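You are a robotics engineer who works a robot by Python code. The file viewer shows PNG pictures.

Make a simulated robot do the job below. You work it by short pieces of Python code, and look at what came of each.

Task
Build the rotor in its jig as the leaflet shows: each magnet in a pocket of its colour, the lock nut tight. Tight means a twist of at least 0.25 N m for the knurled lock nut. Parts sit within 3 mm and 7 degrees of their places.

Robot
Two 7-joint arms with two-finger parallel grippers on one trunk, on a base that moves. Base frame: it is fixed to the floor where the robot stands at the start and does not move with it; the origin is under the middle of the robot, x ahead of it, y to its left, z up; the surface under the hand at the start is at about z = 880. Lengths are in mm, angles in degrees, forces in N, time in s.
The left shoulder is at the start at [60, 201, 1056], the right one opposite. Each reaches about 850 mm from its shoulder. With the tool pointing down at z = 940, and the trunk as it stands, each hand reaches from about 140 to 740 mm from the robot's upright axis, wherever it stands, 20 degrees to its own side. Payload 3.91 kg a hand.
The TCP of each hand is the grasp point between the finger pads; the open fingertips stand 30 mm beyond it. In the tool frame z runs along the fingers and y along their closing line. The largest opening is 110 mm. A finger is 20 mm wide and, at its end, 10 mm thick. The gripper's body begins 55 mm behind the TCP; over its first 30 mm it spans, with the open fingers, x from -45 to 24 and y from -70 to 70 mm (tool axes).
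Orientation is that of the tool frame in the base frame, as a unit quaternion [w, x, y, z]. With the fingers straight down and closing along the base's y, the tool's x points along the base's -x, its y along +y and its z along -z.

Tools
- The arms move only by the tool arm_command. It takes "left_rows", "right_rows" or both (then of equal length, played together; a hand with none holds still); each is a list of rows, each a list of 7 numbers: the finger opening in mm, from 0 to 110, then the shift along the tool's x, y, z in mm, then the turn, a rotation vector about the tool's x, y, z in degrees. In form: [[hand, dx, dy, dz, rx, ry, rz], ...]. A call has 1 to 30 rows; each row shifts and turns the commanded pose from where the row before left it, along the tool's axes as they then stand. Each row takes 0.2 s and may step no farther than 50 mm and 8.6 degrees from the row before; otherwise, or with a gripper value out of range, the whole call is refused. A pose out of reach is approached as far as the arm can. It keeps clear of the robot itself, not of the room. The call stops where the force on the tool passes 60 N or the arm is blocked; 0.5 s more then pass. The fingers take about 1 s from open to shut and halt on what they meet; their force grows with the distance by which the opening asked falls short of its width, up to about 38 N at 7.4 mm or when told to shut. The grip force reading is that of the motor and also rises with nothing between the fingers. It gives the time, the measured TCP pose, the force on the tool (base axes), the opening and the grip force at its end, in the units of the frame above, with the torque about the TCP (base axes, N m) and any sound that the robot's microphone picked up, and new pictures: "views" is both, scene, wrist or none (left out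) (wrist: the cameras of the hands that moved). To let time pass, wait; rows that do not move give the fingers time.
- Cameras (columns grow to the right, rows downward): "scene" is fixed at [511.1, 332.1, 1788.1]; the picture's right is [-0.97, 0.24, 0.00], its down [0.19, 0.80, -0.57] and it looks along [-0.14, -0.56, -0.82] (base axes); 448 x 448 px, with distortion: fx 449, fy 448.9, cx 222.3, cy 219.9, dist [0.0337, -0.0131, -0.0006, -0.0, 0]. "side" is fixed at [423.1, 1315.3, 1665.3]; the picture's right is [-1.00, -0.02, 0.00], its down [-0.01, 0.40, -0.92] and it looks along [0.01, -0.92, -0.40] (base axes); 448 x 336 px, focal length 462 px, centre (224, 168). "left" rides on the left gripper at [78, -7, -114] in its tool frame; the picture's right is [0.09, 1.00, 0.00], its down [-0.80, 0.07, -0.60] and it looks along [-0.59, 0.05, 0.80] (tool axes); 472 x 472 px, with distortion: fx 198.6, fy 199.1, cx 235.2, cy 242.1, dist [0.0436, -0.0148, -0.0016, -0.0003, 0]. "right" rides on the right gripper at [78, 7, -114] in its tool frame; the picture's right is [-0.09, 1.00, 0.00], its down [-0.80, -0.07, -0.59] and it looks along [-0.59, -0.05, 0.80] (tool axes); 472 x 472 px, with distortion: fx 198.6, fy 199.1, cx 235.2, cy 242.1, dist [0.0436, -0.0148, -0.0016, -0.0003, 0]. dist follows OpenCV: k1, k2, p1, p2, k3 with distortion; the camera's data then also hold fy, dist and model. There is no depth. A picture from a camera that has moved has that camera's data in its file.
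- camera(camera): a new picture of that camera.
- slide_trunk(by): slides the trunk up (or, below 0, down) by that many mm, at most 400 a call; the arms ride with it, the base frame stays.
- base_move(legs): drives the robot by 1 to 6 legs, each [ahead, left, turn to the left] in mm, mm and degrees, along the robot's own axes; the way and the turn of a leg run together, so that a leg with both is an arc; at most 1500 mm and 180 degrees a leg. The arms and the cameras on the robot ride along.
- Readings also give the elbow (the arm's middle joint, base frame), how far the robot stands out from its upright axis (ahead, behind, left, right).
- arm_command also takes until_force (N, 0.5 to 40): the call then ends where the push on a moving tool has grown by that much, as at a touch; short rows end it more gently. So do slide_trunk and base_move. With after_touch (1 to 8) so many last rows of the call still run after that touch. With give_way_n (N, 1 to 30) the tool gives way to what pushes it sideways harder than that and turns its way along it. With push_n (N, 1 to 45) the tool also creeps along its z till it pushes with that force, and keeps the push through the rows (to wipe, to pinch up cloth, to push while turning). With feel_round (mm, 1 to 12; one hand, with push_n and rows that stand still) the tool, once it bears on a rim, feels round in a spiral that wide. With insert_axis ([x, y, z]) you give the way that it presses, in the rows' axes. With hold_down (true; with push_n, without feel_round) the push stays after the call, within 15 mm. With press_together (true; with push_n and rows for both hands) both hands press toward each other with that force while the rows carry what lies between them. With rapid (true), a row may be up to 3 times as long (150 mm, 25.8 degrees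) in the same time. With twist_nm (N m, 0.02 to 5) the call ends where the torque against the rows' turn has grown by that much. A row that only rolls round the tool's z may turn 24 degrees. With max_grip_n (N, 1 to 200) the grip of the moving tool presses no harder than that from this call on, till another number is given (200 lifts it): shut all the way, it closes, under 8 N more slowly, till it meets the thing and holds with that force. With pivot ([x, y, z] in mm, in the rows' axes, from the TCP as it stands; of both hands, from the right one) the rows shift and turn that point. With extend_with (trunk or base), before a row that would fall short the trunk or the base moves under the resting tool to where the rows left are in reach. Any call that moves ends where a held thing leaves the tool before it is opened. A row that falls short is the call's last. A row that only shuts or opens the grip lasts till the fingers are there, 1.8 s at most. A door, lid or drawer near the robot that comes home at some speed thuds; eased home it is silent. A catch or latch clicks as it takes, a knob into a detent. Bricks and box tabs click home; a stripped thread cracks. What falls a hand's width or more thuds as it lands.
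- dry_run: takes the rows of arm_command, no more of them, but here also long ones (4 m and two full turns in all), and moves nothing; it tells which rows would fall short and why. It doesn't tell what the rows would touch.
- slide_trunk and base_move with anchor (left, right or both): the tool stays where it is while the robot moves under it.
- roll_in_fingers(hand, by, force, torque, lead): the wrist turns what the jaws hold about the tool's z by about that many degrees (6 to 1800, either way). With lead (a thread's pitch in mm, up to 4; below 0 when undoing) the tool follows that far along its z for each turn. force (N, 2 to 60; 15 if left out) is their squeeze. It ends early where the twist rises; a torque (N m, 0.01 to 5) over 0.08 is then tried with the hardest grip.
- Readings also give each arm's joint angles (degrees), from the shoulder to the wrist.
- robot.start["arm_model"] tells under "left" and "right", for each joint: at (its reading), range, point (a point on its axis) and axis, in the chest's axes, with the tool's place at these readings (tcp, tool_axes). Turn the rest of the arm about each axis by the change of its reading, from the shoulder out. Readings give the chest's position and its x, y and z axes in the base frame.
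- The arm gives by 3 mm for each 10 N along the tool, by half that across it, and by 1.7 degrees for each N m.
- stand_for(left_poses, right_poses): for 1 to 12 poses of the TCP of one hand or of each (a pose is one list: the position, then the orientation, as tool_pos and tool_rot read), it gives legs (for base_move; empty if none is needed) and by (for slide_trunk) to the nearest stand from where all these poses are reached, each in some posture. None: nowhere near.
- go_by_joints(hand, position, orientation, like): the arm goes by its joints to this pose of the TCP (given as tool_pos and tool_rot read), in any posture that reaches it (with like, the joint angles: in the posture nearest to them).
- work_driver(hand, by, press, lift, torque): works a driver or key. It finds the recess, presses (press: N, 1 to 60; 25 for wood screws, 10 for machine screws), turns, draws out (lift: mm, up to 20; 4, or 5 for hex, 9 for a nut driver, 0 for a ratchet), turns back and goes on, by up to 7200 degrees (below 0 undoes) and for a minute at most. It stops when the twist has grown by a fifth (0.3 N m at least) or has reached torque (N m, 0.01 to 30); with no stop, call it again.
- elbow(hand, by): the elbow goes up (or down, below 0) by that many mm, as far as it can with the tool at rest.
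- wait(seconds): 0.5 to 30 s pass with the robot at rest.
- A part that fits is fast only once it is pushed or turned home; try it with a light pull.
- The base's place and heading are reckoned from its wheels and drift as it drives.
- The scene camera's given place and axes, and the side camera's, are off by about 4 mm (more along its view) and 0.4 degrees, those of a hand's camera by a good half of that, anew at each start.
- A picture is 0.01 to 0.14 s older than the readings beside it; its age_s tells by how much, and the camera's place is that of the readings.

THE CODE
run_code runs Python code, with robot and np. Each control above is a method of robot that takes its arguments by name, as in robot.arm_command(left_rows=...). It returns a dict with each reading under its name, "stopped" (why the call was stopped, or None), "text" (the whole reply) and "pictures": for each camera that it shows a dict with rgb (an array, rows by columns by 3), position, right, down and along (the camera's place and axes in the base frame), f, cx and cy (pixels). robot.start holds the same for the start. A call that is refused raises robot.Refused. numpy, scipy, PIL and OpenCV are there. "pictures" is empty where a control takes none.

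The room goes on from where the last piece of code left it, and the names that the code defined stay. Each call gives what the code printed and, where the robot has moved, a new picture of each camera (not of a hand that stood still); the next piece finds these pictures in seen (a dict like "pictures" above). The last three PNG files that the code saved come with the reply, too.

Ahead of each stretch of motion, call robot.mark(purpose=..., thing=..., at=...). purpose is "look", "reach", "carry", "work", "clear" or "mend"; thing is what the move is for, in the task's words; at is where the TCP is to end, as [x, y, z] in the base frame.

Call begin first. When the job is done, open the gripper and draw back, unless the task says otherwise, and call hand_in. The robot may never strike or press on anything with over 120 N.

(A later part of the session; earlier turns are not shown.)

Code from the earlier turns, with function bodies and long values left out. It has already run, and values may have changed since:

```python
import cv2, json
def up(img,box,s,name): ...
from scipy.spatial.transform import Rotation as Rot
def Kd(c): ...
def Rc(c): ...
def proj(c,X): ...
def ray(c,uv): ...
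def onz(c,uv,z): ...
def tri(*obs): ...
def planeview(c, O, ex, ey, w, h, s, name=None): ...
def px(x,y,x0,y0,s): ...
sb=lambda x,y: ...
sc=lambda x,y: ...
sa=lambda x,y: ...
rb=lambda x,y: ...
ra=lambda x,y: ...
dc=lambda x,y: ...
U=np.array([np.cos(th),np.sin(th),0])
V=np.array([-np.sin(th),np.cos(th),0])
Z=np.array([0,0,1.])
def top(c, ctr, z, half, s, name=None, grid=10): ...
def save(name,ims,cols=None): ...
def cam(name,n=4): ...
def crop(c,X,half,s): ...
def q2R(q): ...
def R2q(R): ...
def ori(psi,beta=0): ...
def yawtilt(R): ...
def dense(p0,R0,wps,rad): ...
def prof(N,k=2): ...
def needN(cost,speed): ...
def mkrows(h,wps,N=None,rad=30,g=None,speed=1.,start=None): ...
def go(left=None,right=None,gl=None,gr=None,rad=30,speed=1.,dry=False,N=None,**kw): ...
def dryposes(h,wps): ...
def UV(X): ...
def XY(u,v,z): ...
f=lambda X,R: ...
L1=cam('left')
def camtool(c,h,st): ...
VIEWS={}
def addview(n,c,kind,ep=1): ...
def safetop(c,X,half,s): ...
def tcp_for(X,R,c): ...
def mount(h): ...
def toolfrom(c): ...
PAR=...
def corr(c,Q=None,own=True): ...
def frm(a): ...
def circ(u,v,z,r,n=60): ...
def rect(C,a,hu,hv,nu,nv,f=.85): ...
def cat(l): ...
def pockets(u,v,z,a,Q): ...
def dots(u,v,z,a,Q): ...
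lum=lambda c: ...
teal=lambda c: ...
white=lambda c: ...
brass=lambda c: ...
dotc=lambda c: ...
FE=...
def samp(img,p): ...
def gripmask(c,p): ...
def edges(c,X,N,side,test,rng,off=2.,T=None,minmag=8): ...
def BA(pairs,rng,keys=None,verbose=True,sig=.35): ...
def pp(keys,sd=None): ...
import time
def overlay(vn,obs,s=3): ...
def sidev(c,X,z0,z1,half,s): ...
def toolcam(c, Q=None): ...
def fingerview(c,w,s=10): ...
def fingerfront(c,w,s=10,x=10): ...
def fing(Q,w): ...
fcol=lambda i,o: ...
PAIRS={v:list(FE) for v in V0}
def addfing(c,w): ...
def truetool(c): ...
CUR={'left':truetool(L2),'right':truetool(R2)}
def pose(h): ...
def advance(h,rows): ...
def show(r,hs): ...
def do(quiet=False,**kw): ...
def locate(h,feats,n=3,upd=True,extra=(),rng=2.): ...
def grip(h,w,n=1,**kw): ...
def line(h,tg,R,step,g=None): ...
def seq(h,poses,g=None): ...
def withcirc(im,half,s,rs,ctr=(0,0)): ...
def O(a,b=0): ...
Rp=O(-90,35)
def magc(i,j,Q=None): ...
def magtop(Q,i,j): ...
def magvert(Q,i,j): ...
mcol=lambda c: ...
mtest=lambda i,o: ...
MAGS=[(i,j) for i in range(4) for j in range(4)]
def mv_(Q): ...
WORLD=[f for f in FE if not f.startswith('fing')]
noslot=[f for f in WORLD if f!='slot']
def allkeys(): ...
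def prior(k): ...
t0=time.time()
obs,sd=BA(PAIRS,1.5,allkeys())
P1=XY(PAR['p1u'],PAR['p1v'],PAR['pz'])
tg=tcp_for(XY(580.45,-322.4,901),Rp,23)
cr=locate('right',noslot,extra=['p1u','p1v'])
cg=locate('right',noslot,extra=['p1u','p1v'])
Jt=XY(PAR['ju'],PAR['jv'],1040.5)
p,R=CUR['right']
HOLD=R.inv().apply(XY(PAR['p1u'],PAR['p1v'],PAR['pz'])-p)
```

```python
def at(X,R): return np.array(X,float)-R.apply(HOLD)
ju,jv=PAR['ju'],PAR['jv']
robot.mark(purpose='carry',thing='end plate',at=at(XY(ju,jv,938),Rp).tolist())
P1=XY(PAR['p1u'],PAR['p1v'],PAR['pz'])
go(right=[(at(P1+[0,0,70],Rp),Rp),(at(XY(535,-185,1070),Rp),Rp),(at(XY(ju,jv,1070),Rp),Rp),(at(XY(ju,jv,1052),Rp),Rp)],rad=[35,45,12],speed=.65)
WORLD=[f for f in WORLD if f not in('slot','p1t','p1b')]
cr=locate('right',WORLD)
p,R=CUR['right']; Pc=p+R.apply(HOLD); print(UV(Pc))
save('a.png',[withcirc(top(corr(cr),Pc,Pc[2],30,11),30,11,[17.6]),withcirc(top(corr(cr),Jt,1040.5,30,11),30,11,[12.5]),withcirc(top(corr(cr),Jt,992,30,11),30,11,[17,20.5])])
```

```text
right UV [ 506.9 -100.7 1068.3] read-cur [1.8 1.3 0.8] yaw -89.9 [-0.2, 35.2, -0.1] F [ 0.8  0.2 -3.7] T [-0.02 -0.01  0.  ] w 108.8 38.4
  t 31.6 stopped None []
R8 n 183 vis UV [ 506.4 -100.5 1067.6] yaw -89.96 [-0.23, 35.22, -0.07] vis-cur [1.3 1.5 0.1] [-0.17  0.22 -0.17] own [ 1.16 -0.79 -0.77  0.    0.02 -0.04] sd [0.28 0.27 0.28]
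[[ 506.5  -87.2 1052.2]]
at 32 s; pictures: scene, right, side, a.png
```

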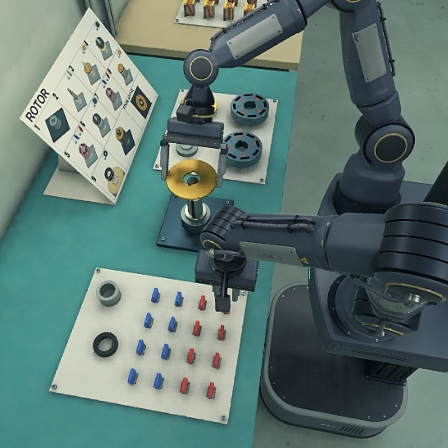

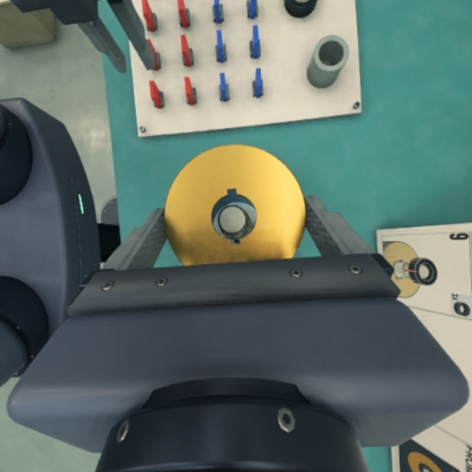

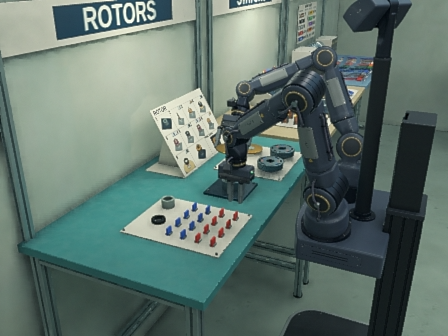

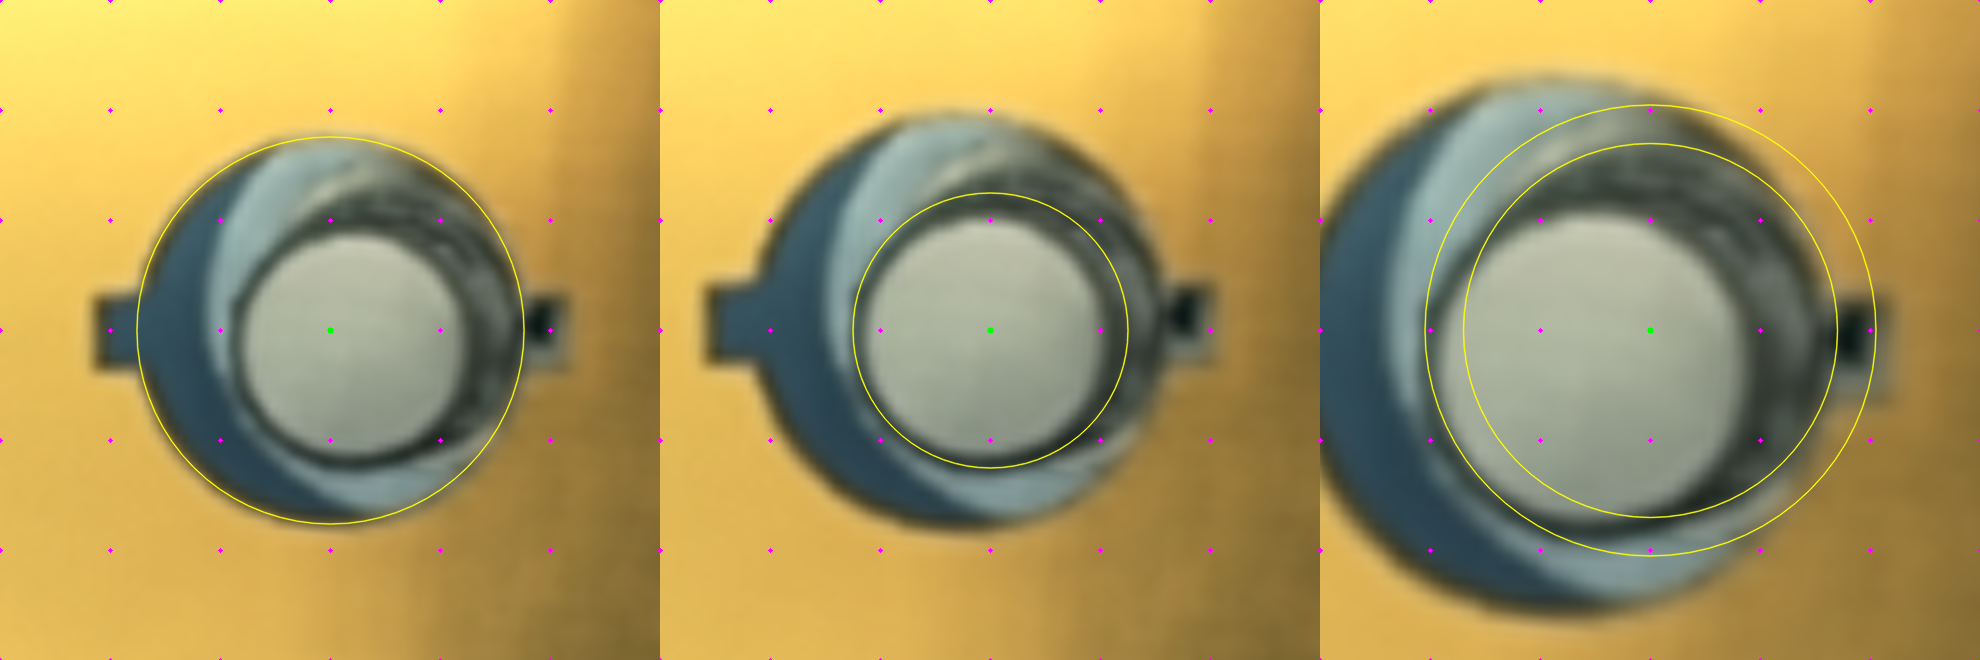

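```python
su,sv=ju-.6,jv+.4
go(right=[(at(XY(su,sv,1040),Rp),Rp),(at(XY(su,sv,1003),Rp),Rp)],rad=5,N=6,until_force=8)
cr=locate('right',WORLD)
p,R=CUR['right']; Pc=p+R.apply(HOLD); print(UV(Pc))
save('a.png',[withcirc(top(corr(cr),Pc,Pc[2],30,11),30,11,[17.6]),withcirc(top(corr(cr),Jt,1040.5,30,11),30,11,[12.5]),withcirc(top(corr(cr),Jt,992,30,11),30,11,[17,20.5])])
```

```text
right UV [ 503.4 -102.6 1018.2] read-cur [-1.1 -1.  -0.3] yaw -90.0 [0.4, 35.1, 0.1] F [ 0.4 -0.5 -3.1] T [-0.03  0.02  0.02] w 108.8 38.0
  t 34.1 stopped None []
R9 n 107 vis UV [ 504.2 -102.4 1018. ] yaw -89.88 [0.37, 35.07, 0.12] vis-cur [-0.3 -0.8 -0.6] [0.38 0.07 0.12] own [-0.37 -1.85 -0.22 -0.07 -0.01 -0.  ] sd [0.28 0.26 0.26]
[[ 504.1  -89.1 1002.5]]
at 34 s; pictures: scene, right, side, a.png
```

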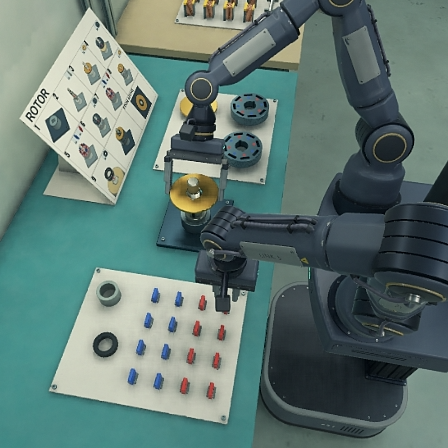

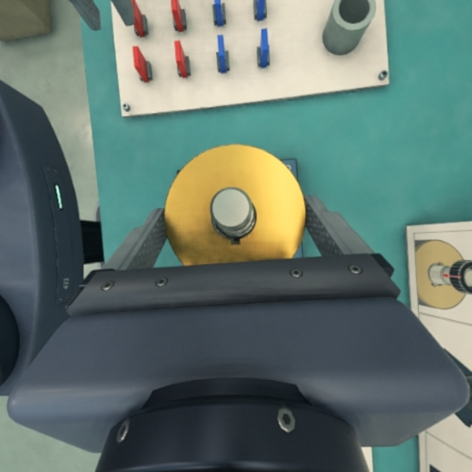

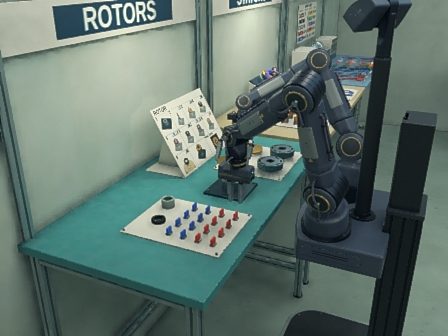

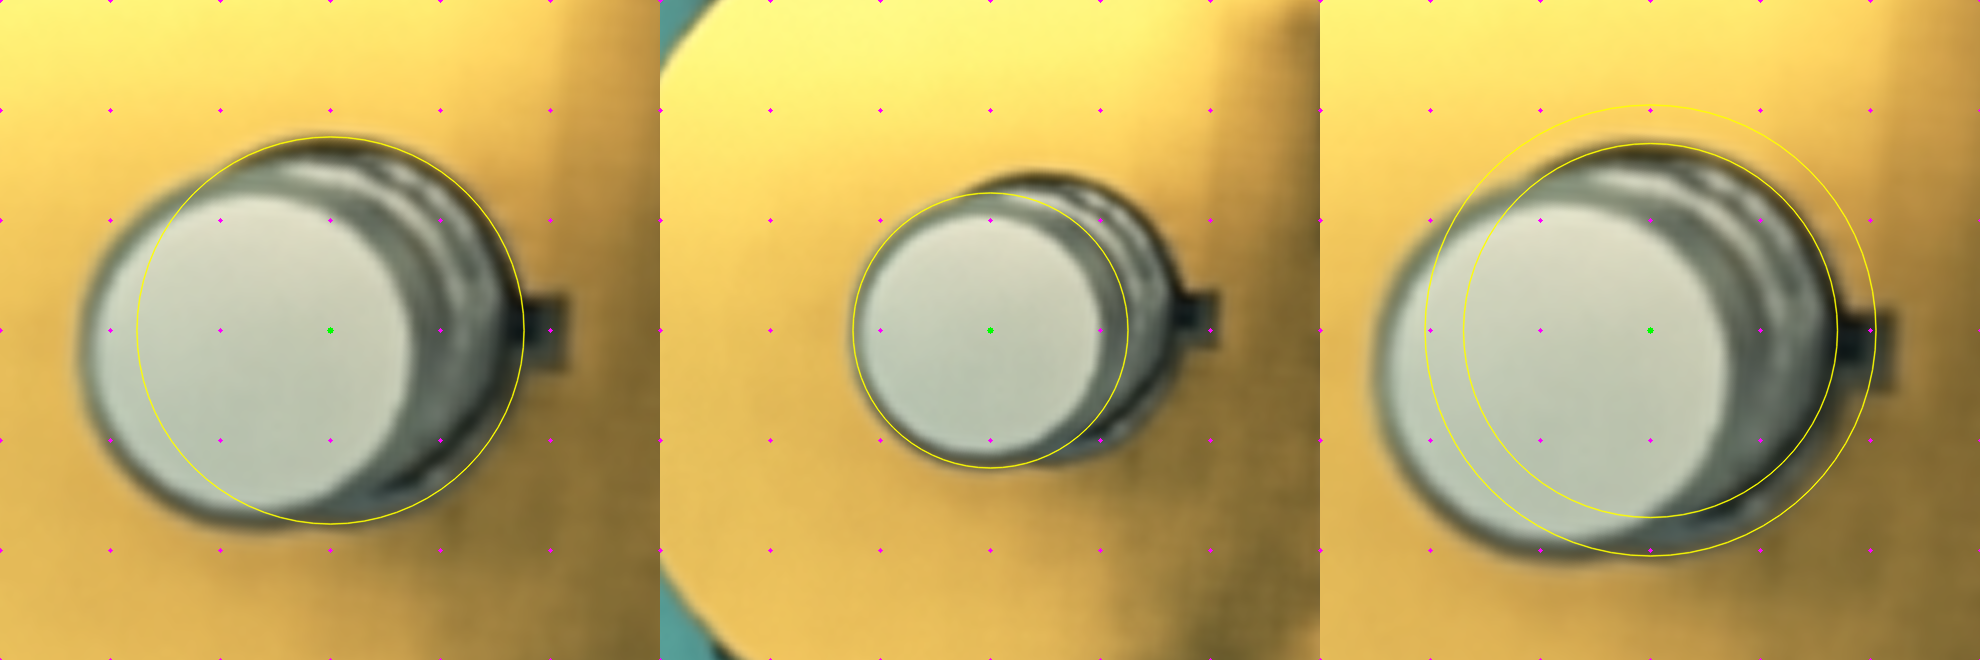

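```python
su,sv=ju-.4,jv+.3
zs=[1000,997,994,991,987,982,977,972,967,962,957,952,947,943,940,938,936,934,932]
r=do(right_rows=seq('right',[(at(XY(su,sv,z),Rp),Rp) for z in zs]),until_force=7)
cr=locate('right',WORLD)
p,R=CUR['right']; Pc=p+R.apply(HOLD); print(UV(Pc))
```

```text
right UV [ 504.3 -102.4  955.2] read-cur [0. 0. 0.] yaw -90.4 [-0.0, 34.9, -0.0] F [-0.   2.6 -3.4] T [ 0.02 -0.01  0.01] w 108.8 37.6
  t 38.4 stopped stopped in row 19 (right hand): the force on the tool changed by as much as was asked; the commanded pose now lies on the row's line, as far along as the tool got ["stopped in row 19 (right hand): the force on the tool changed by as much as was asked; the commanded pose now lies on the row's line, as far along as the tool got"]
R10 n 25 vis UV [ 504.6 -102.6  954.5] yaw -90.48 [-0.02, 34.86, -0.01] vis-cur [ 0.3 -0.2 -0.7] [-0.02 -0.05  0.05] own [ 0.6  -0.25  0.47  0.04  0.    0.05] sd [0.25 0.27 0.25]
[[504.8 -89.4 939. ]]
at 38 s; pictures: scene, right, side
```

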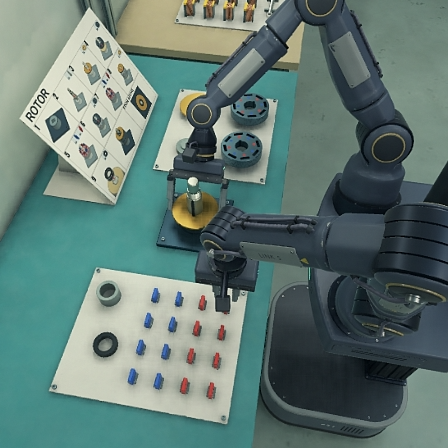

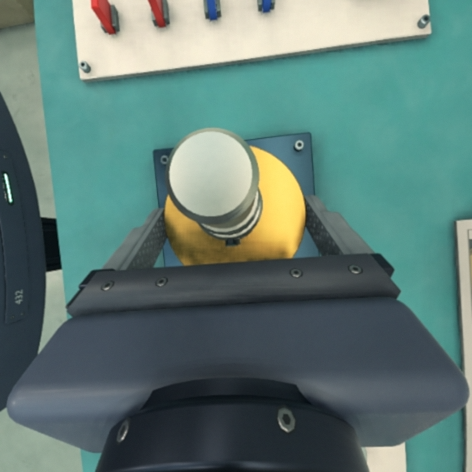

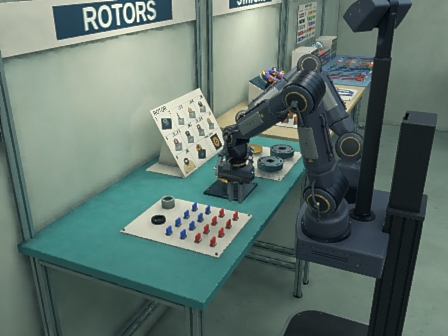

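```python
p,R=CUR['right']
robot.mark(purpose='clear',thing='end plate',at=(p+XY(0,-70,45)).tolist())
r=grip('right',110)
a1=PAR['c1a']; Rc1=O(-90+a1,35); hx=frm(a1)[1]
C1=XY(PAR['c1u'],PAR['c1v'],913)
wr=[(p+XY(0,-45,0),R),(p+XY(0,-110,50),R),(tcp_for(C1-30*hx+[0,0,80],Rc1,23),Rc1),(tcp_for(C1-30*hx,Rc1,23),Rc1)]
go(right=wr,dry=True,rad=[22,40,35])
robot.mark(purpose='reach',thing='first core',at=wr[-1][0].tolist())
go(right=wr,rad=[22,40,35],speed=.6)
cr=locate('right',WORLD)
C1t=XY(PAR['c1u'],PAR['c1v'],PAR['cz'])
save('a.png',[withcirc(top(corr(cr),C1t,PAR['cz'],68,8),68,8,[17.6,55])])
```

```text
right UV [ 504.6 -102.9  955.6] read-cur [-0.  -0.2  1.1] yaw -90.4 [0.0, 34.8, 0.0] F [ 0.3 -0.6  0.3] T [-0.02 -0.01  0.01] w 110.1 0.1
  t 39.0 stopped None []
10 every row is in reach
right UV [ 446.5 -363.7  931.4] read-cur [ 0.6  0.1 -0.4] yaw -69.6 [-0.2, 35.1, -0.0] F [-0.2 -0.4 -0.8] T [-0.01 -0.03  0.02] w 110.1 0.0
  t 42.4 stopped None []
R11 n 207 vis UV [ 445.6 -363.1  932.1] yaw -69.62 [-0.16, 35.06, -0.05] vis-cur [-0.2  0.7  0.2] [-0.01  0.06 -0.27] own [ 0.32 -0.05  0.73  0.05 -0.02  0.02] sd [0.14 0.12 0.11]
at 42 s; pictures: scene, right, side, a.png
```

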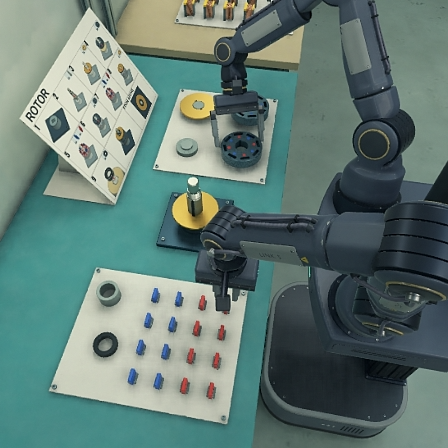

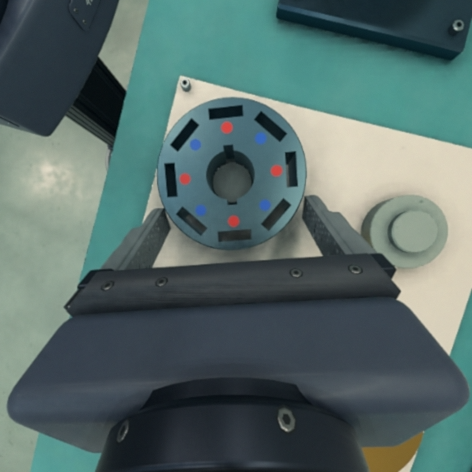

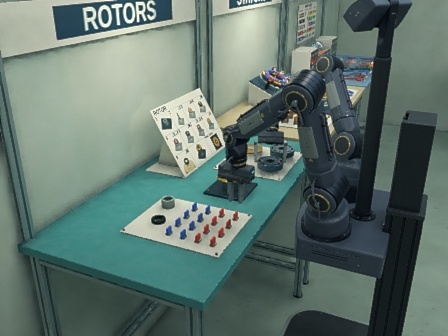

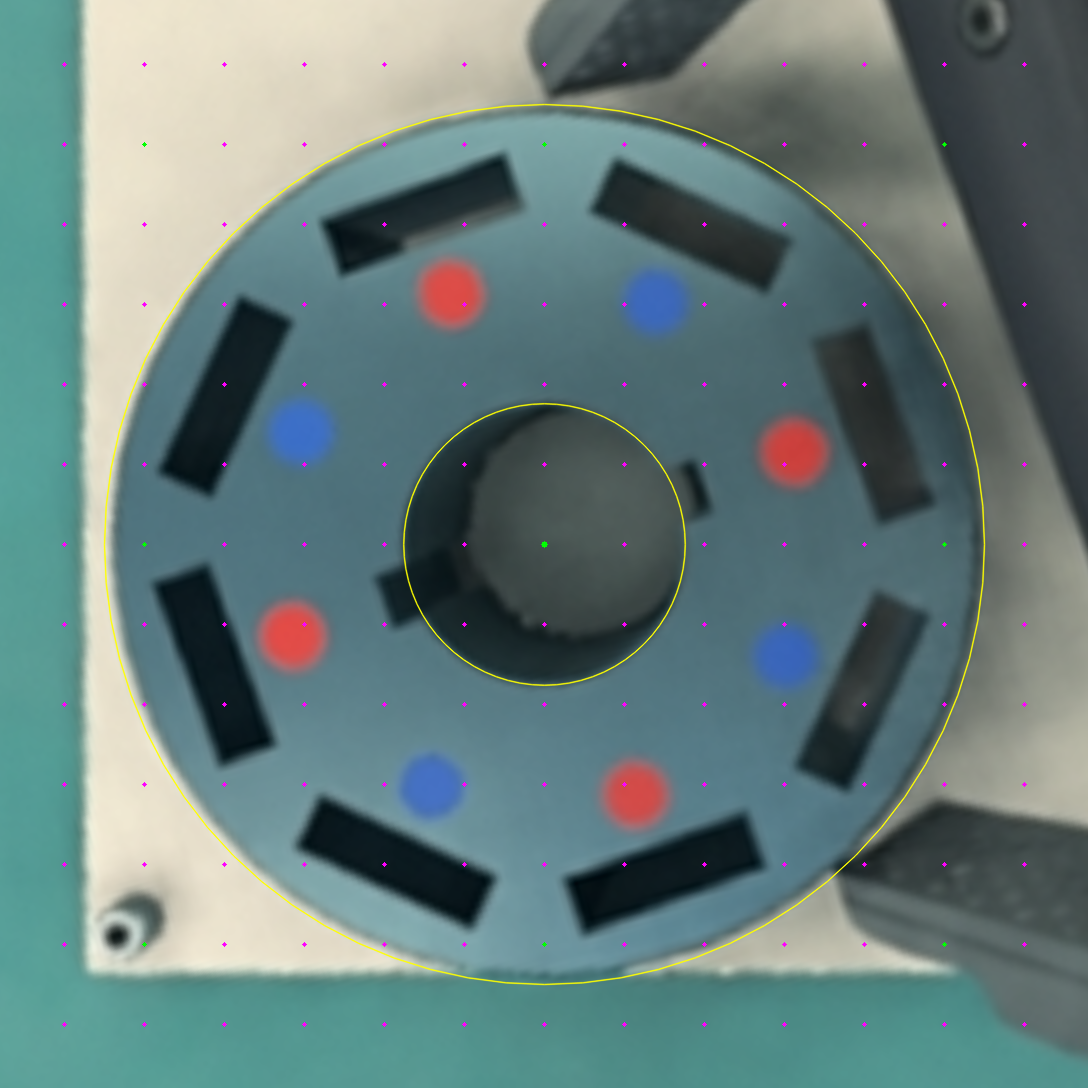

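```python
tg=tcp_for(XY(PAR['c1u'],PAR['c1v'],914.3),Rc1,23)
robot.mark(purpose='reach',thing='first core',at=tg.tolist())
r=do(right_rows=seq('right',[(tg+dv*hx,Rc1) for dv in(-24,-19,-14,-10,-6,-3,0)]),until_force=12)
if not r['stopped']:
    r=grip('right',0)
cg=locate('right',WORLD,extra=['c1u','c1v','c1a'])
p,R=CUR['right']; C1t=XY(PAR['c1u'],PAR['c1v'],PAR['cz']); HOLD=R.inv().apply(C1t-p); RH=R.inv()*Rot.from_euler('z',PAR['c1a'],degrees=True); print(HOLD)
save('a.png',[withcirc(top(corr(cg),C1t,PAR['cz'],68,8),68,8,[17.6,55])])
```

```text
right UV [ 436.5 -337.   933.3] read-cur [ 1.  -1.4  0.2] yaw -70.0 [-0.0, 34.9, -0.0] F [ 0.8 -0.8  0.2] T [-0.05 -0.02 -0.1 ] w 110.1 0.1
  t 44.2 stopped None []
right UV [ 436.5 -337.1  932.9] read-cur [ 1.  -1.4 -0.2] yaw -70.0 [-0.0, 35.1, -0.0] F [0.  2.2 1.2] T [ 0.04 -0.04  0.  ] w 109.7 38.0
  t 45.0 stopped None []
R12 n 178 vis UV [ 436.  -336.   932.7] yaw -70.04 [-0.13, 35.03, -0.04] vis-cur [ 0.5 -0.4 -0.4] [-0.23  0.03  0.09] own [ 0.46 -0.37 -0.1   0.01  0.02 -0.05] sd [0.25 0.23 0.1 ]
c1u=431.18±0.16, c1v=-322.61±0.11, c1a=18.31±0.08
[ 7.45774689  0.04445996 14.12648042]
at 45 s; pictures: scene, right, side, a.png
```

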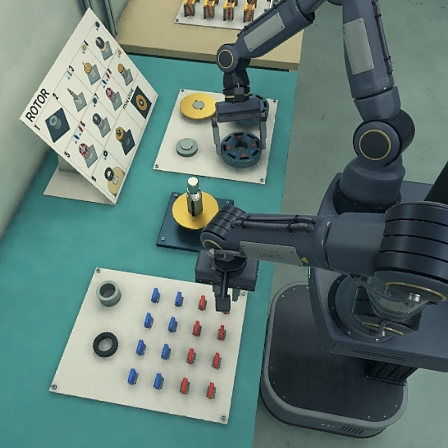

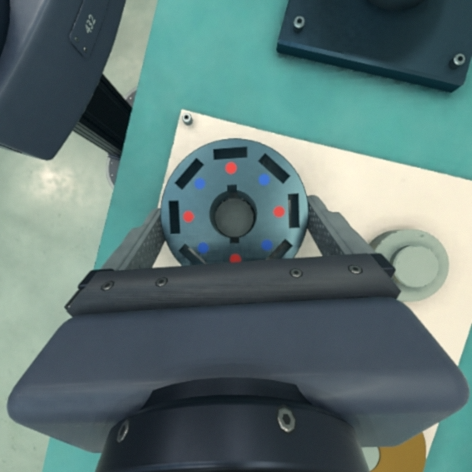

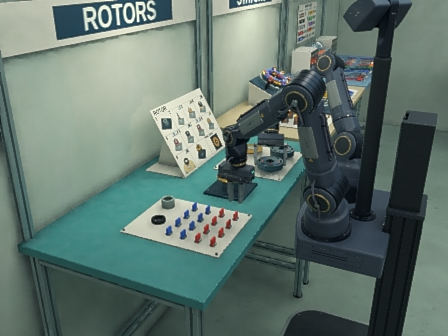

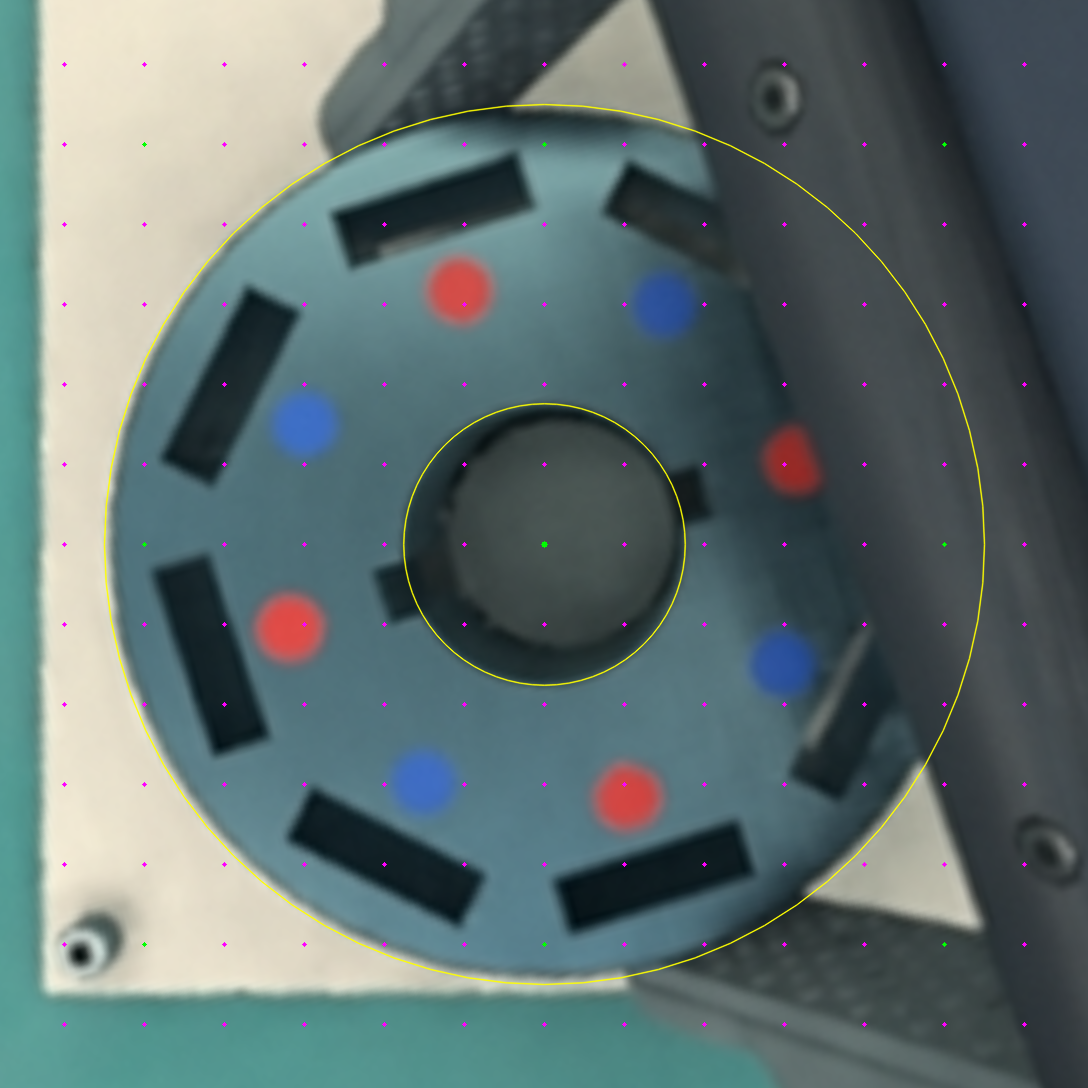

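```python
Rg=CUR['right'][1]; Rj=O(-70.04-18.31-.1,35)
wr=[(at(C1t+[0,0,70],Rg),Rg),(at(XY(485,-195,1094),Rj),Rj),(at(XY(su,sv,1094),Rj),Rj),(at(XY(su,sv,1074),Rj),Rj)]
go(right=wr,rad=[35,45,12],speed=.55,dry=True)
robot.mark(purpose='carry',thing='first core',at=at(XY(su,sv,965),Rj).tolist())
go(right=wr,rad=[35,45,12],speed=.55)
WORLD=[f for f in WORLD if not f.startswith('c1')]
cr=locate('right',WORLD)
def heldcore(c,k):
    p,R=truetool(c); Pc=p+R.apply(HOLD); u,v,z=UV(Pc)[0]
    PAR.update({k+'u':u,k+'v':v}); PAR['hz']=z; PAR.setdefault('ha',0.); PAR['hu']=u; PAR['hv']=v; PAR['hra']=0.; PAR['hrb']=0.
    def tiltf(Q,XN):
        X,N=XN; C=XY(Q['hu'],Q['hv'],Q['hz']); Rr=Rot.from_rotvec(Q['hra']*U+Q['hrb']*V,degrees=True); return C+Rr.apply(X-C),N
    FE['hk']=(lambda Q:tiltf(Q,pockets(Q['hu'],Q['hv'],Q['hz'],Q['ha'],Q)),'hand',lambda i,o:(lum(o)>1.5*lum(i))&(o[:,2]>1.1*o[:,0]))
    FE['hd']=(lambda Q:tiltf(Q,dots(Q['hu'],Q['hv'],Q['hz'],Q['ha'],Q)),'hand',lambda i,o:dotc(i)&(o[:,2]>1.1*o[:,0]))
    ks=['hu','hv','hz','ha','hra','hrb']; BA({c['name']:['hk','hd']},3,ks,verbose=False); obs,sd=BA({c['name']:['hk','hd']},1.5,ks); print('pred',u,v,z); pp(ks,sd)
    return XY(PAR['hu'],PAR['hv'],PAR['hz'])
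Pc=heldcore(cr,'c1')
save('a.png',[withcirc(top(corr(cr),Pc,Pc[2],30,11),30,11,[17.6]),withcirc(top(corr(cr),Jt,1040.5,30,11),30,11,[12.5])])
```

```text
16 every row is in reach
right UV [ 503.  -101.7 1078.8] read-cur [-2.1  1.  -2.5] yaw -88.3 [0.3, 34.6, 0.1] F [  0.4  -0.5 -14.4] T [-0.19  0.    0.  ] w 109.6 37.9
  t 48.7 stopped None []
R13 n 173 vis UV [ 503.9 -101.4 1079. ] yaw -88.24 [0.15, 34.56, 0.05] vis-cur [-1.3  1.3 -2.3] [ 0.25 -0.44 -0.08] own [ 0.99 -0.91 -0.01 -0.01 -0.02 -0.03] sd [0.31 0.3  0.28]
{'R13': (107, 0.17)}
pred 503.4 -87.3 1071.6
hu=503.47±0.07, hv=-87.32±0.06, hz=1071.83±0.16, ha=0.09±0.08, hra=-0.46±0.34, hrb=0.34±0.34
at 49 s; pictures: scene, right, side, a.png
```

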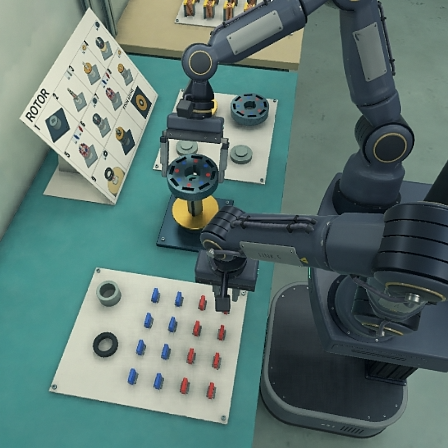

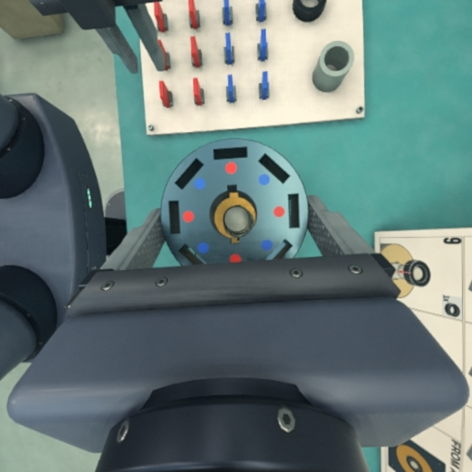

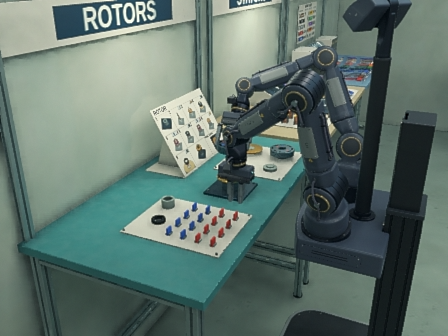

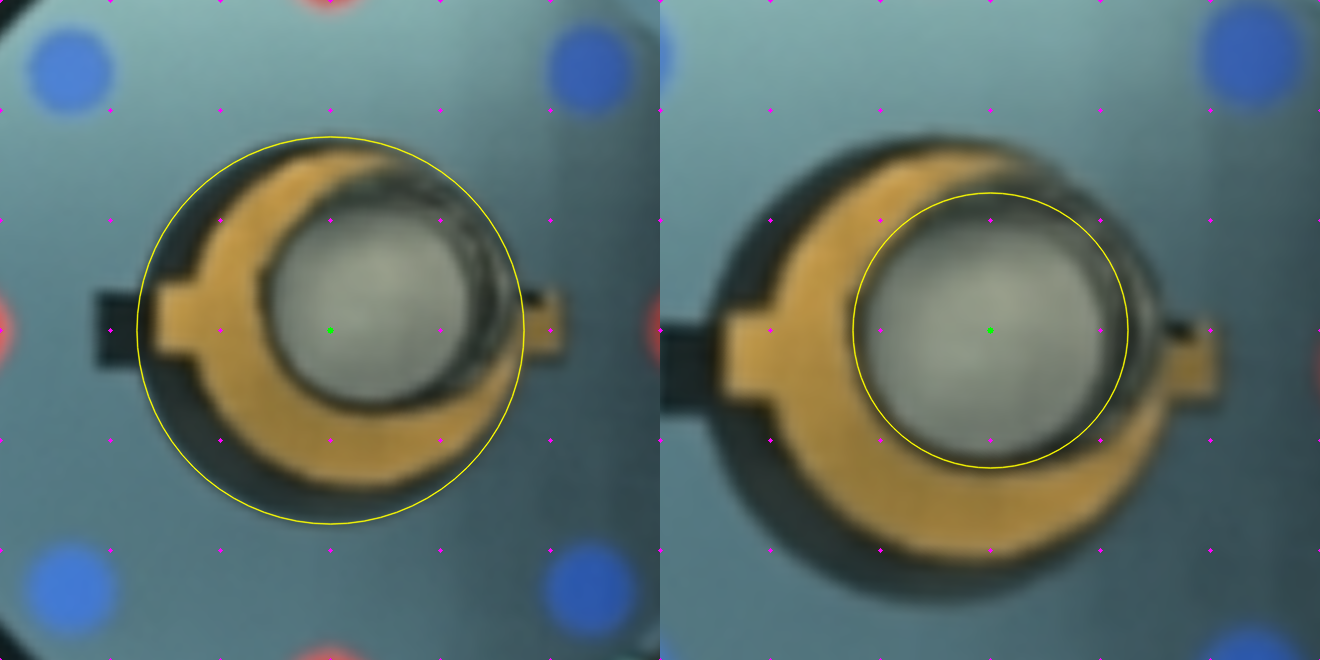

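```python
Rj=O(-88.5,35)
go(right=[(at(XY(su,sv,1060),Rj),Rj),(at(XY(su,sv,1027),Rj),Rj)],rad=5,N=6,until_force=8)
cr=locate('right',WORLD); Pc=heldcore(cr,'c1')
save('a.png',[withcirc(top(corr(cr),Pc,Pc[2],30,11),30,11,[17.6]),withcirc(top(corr(cr),Jt,1040.5,30,11),30,11,[12.5])])
```

```text
right UV [ 507.8 -104.1 1036. ] read-cur [ 2.7 -1.4  1.7] yaw -88.6 [0.1, 35.0, 0.0] F [  0.5  -0.8 -14.2] T [-0.23 -0.02 -0.01] w 109.6 38.4
  t 50.9 stopped None []
R14 n 131 vis UV [ 507.4 -103.7 1035.7] yaw -88.64 [0.04, 34.9, 0.01] vis-cur [ 2.3 -1.   1.4] [-0.05 -0.1   0.14] own [ 0.11 -0.51 -0.18  0.01  0.03 -0.01] sd [0.29 0.27 0.27]
{'R14': (105, 0.17)}
pred 507.1 -89.5 1028.3
hu=507.12±0.07, hv=-89.56±0.06, hz=1028.55±0.16, ha=-0.28±0.08, hra=-0.11±0.34, hrb=0.34±0.34
at 51 s; pictures: scene, right, side, a.png
```

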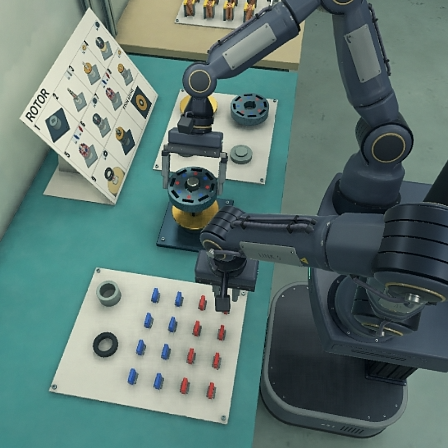

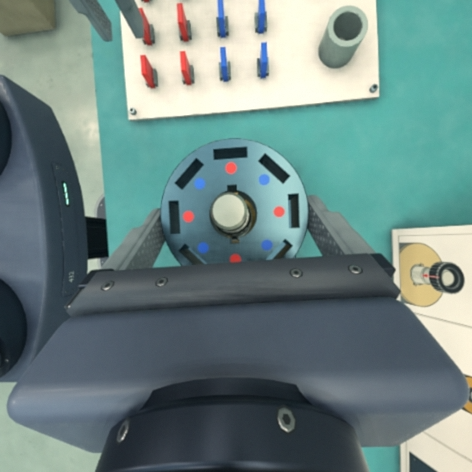

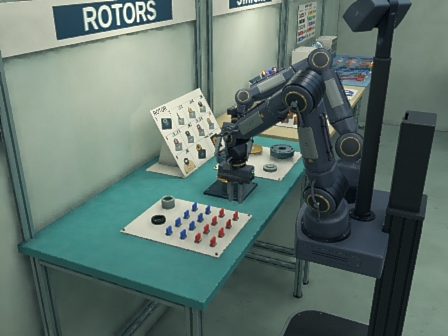

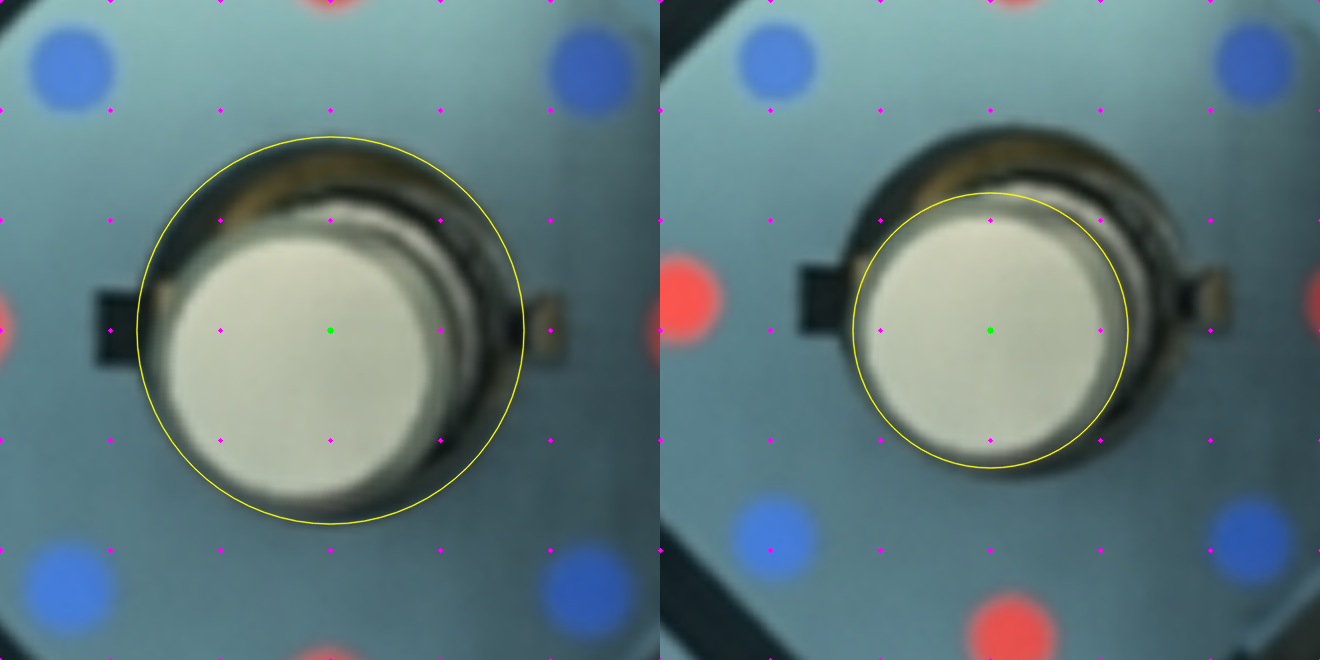

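```python
r=do(right_rows=seq('right',[(at(XY(su,sv,z),Rj),Rj) for z in(1026,1024,1022)]),until_force=7)
cr=locate('right',WORLD); Pc=heldcore(cr,'c1')
save('a.png',[withcirc(top(corr(cr),Pc,Pc[2],30,11),30,11,[17.6]),withcirc(top(corr(cr),Jt,1040.5,30,11),30,11,[12.5])])
```

```text
right UV [ 505.  -102.2 1029.8] read-cur [-0.1  0.4  0.5] yaw -88.3 [-0.0, 35.2, -0.0] F [ -0.6  -0.1 -13.6] T [-0.22  0.01  0.  ] w 109.6 37.1
  t 51.9 stopped None []
R15 n 131 vis UV [ 504.8 -101.5 1028.8] yaw -88.31 [-0.07, 35.23, -0.02] vis-cur [-0.3  1.2 -0.5] [ 0.05  0.23 -0.19] own [ 1.37 -0.47  0.19 -0.   -0.02 -0.02] sd [0.28 0.26 0.27]
{'R15': (104, 0.16)}
pred 504.4 -87.3 1021.6
hu=504.46±0.07, hv=-87.36±0.06, hz=1021.84±0.17, ha=0.08±0.08, hra=0.18±0.34, hrb=0.27±0.34
at 52 s; pictures: scene, right, side, a.png
```

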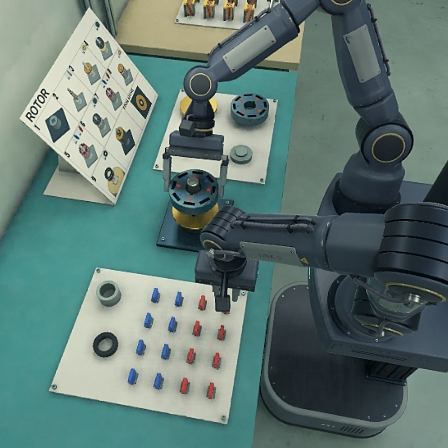

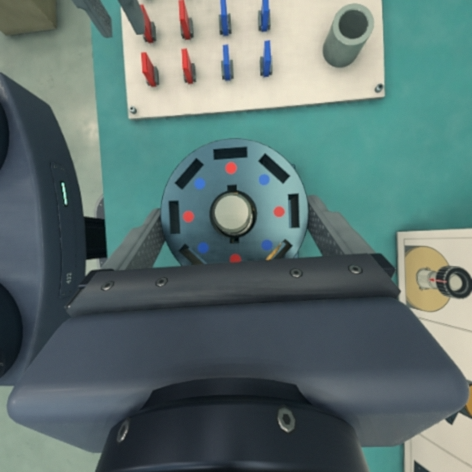

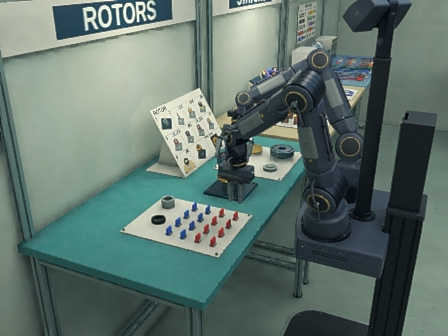

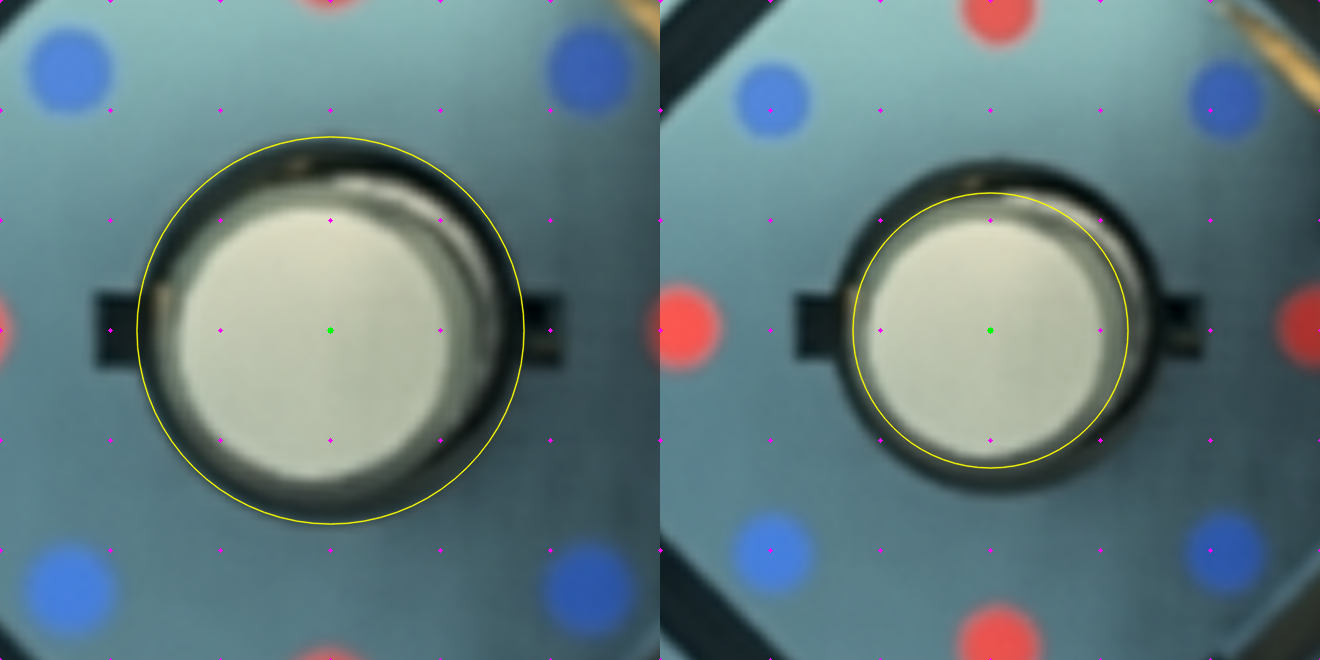

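```python
zs=[1020,1018,1016,1013,1010,1006,1001,996,991,986,981,976,972,969,967,965,963,961,959,957,955]
r=do(right_rows=seq('right',[(at(XY(504.6,-88.15,z),Rj),Rj) for z in zs]),until_force=16)
cr=locate('right',WORLD); Pc=heldcore(cr,'c1')
```

```text
right UV [ 504.6 -103.1  973.7] read-cur [0. 0. 0.] yaw -88.4 [-0.1, 34.9, -0.0] F [ -0.4  -0.5 -11.2] T [-0.32 -0.11  0.05] w 109.6 37.9
  t 56.5 stopped stopped in row 20 (right hand): the force on the tool changed by as much as was asked; the commanded pose now lies on the row's line, as far along as the tool got ["stopped in row 20 (right hand): the force on the tool changed by as much as was asked; the commanded pose now lies on the row's line, as far along as the tool got"]
R16 n 49 vis UV [ 504.9 -101.7  973.9] yaw -88.3 [-0.1, 34.98, -0.03] vis-cur [0.3 1.4 0.2] [ 0.02  0.08 -0.08] own [ 1.37 -1.36 -0.62 -0.04 -0.04 -0.04] sd [0.23 0.28 0.23]
{'R16': (94, 0.16)}
pred 504.5 -87.5 966.6
hu=504.57±0.07, hv=-87.46±0.06, hz=966.72±0.14, ha=0.08±0.08, hra=0.08±0.33, hrb=0.33±0.35
at 56 s; pictures: scene, right, side
```

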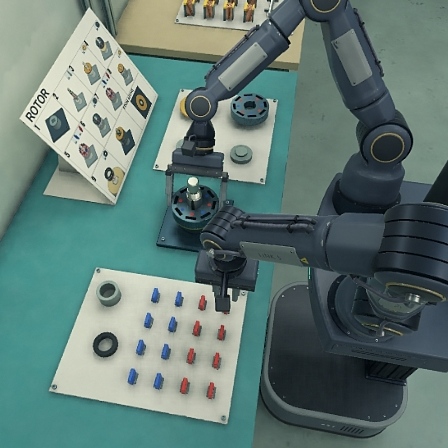

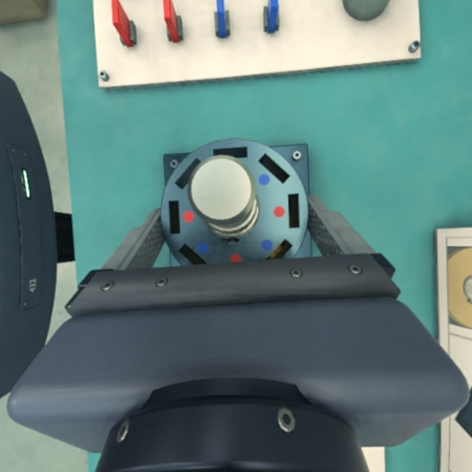

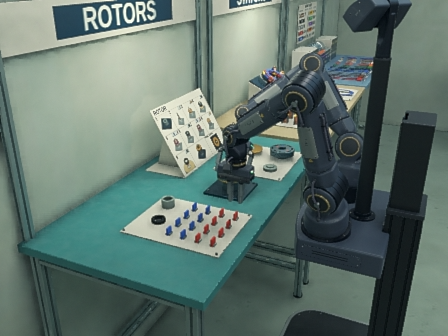

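```python
def front(c,s=6,x=10):
    im=planeview(toolcam(c),[x,-95,50],[0,1,0],[0,0,-1],190,115,s).copy()
    for y in range(-90,91,10):
        for z in range(-60,41,10): cv2.circle(im,(int((y+95)*s),int((50-z)*s)),2,(0,255,0) if y==0 or z==0 else (255,0,255),-1)
    return im
save('a.png',[front(VIEWS['L10']),front(L1)],1)
Sx=addview('S3',cam('scene'),'scene'); Dx=addview('D3',cam('side'),'side')
def frontext(c,h,x,s=5):
    p,R=CUR[h]; M=R.as_matrix(); im=planeview(corr(c),p+R.apply([x,-100,-150]),M[:,1],M[:,2],200,200,s).copy()
    for y in range(-90,91,10):
        for z in range(-140,41,10): cv2.circle(im,(int((y+100)*s),int((150+z)*s)),1,(0,255,0) if y==0 or z==0 else (255,0,255),-1)
    return im
save('b.png',[frontext(Sx,'right',10),frontext(Dx,'left',10)],2)
```

```text
at 56 s; pictures: a.png, b.png
```

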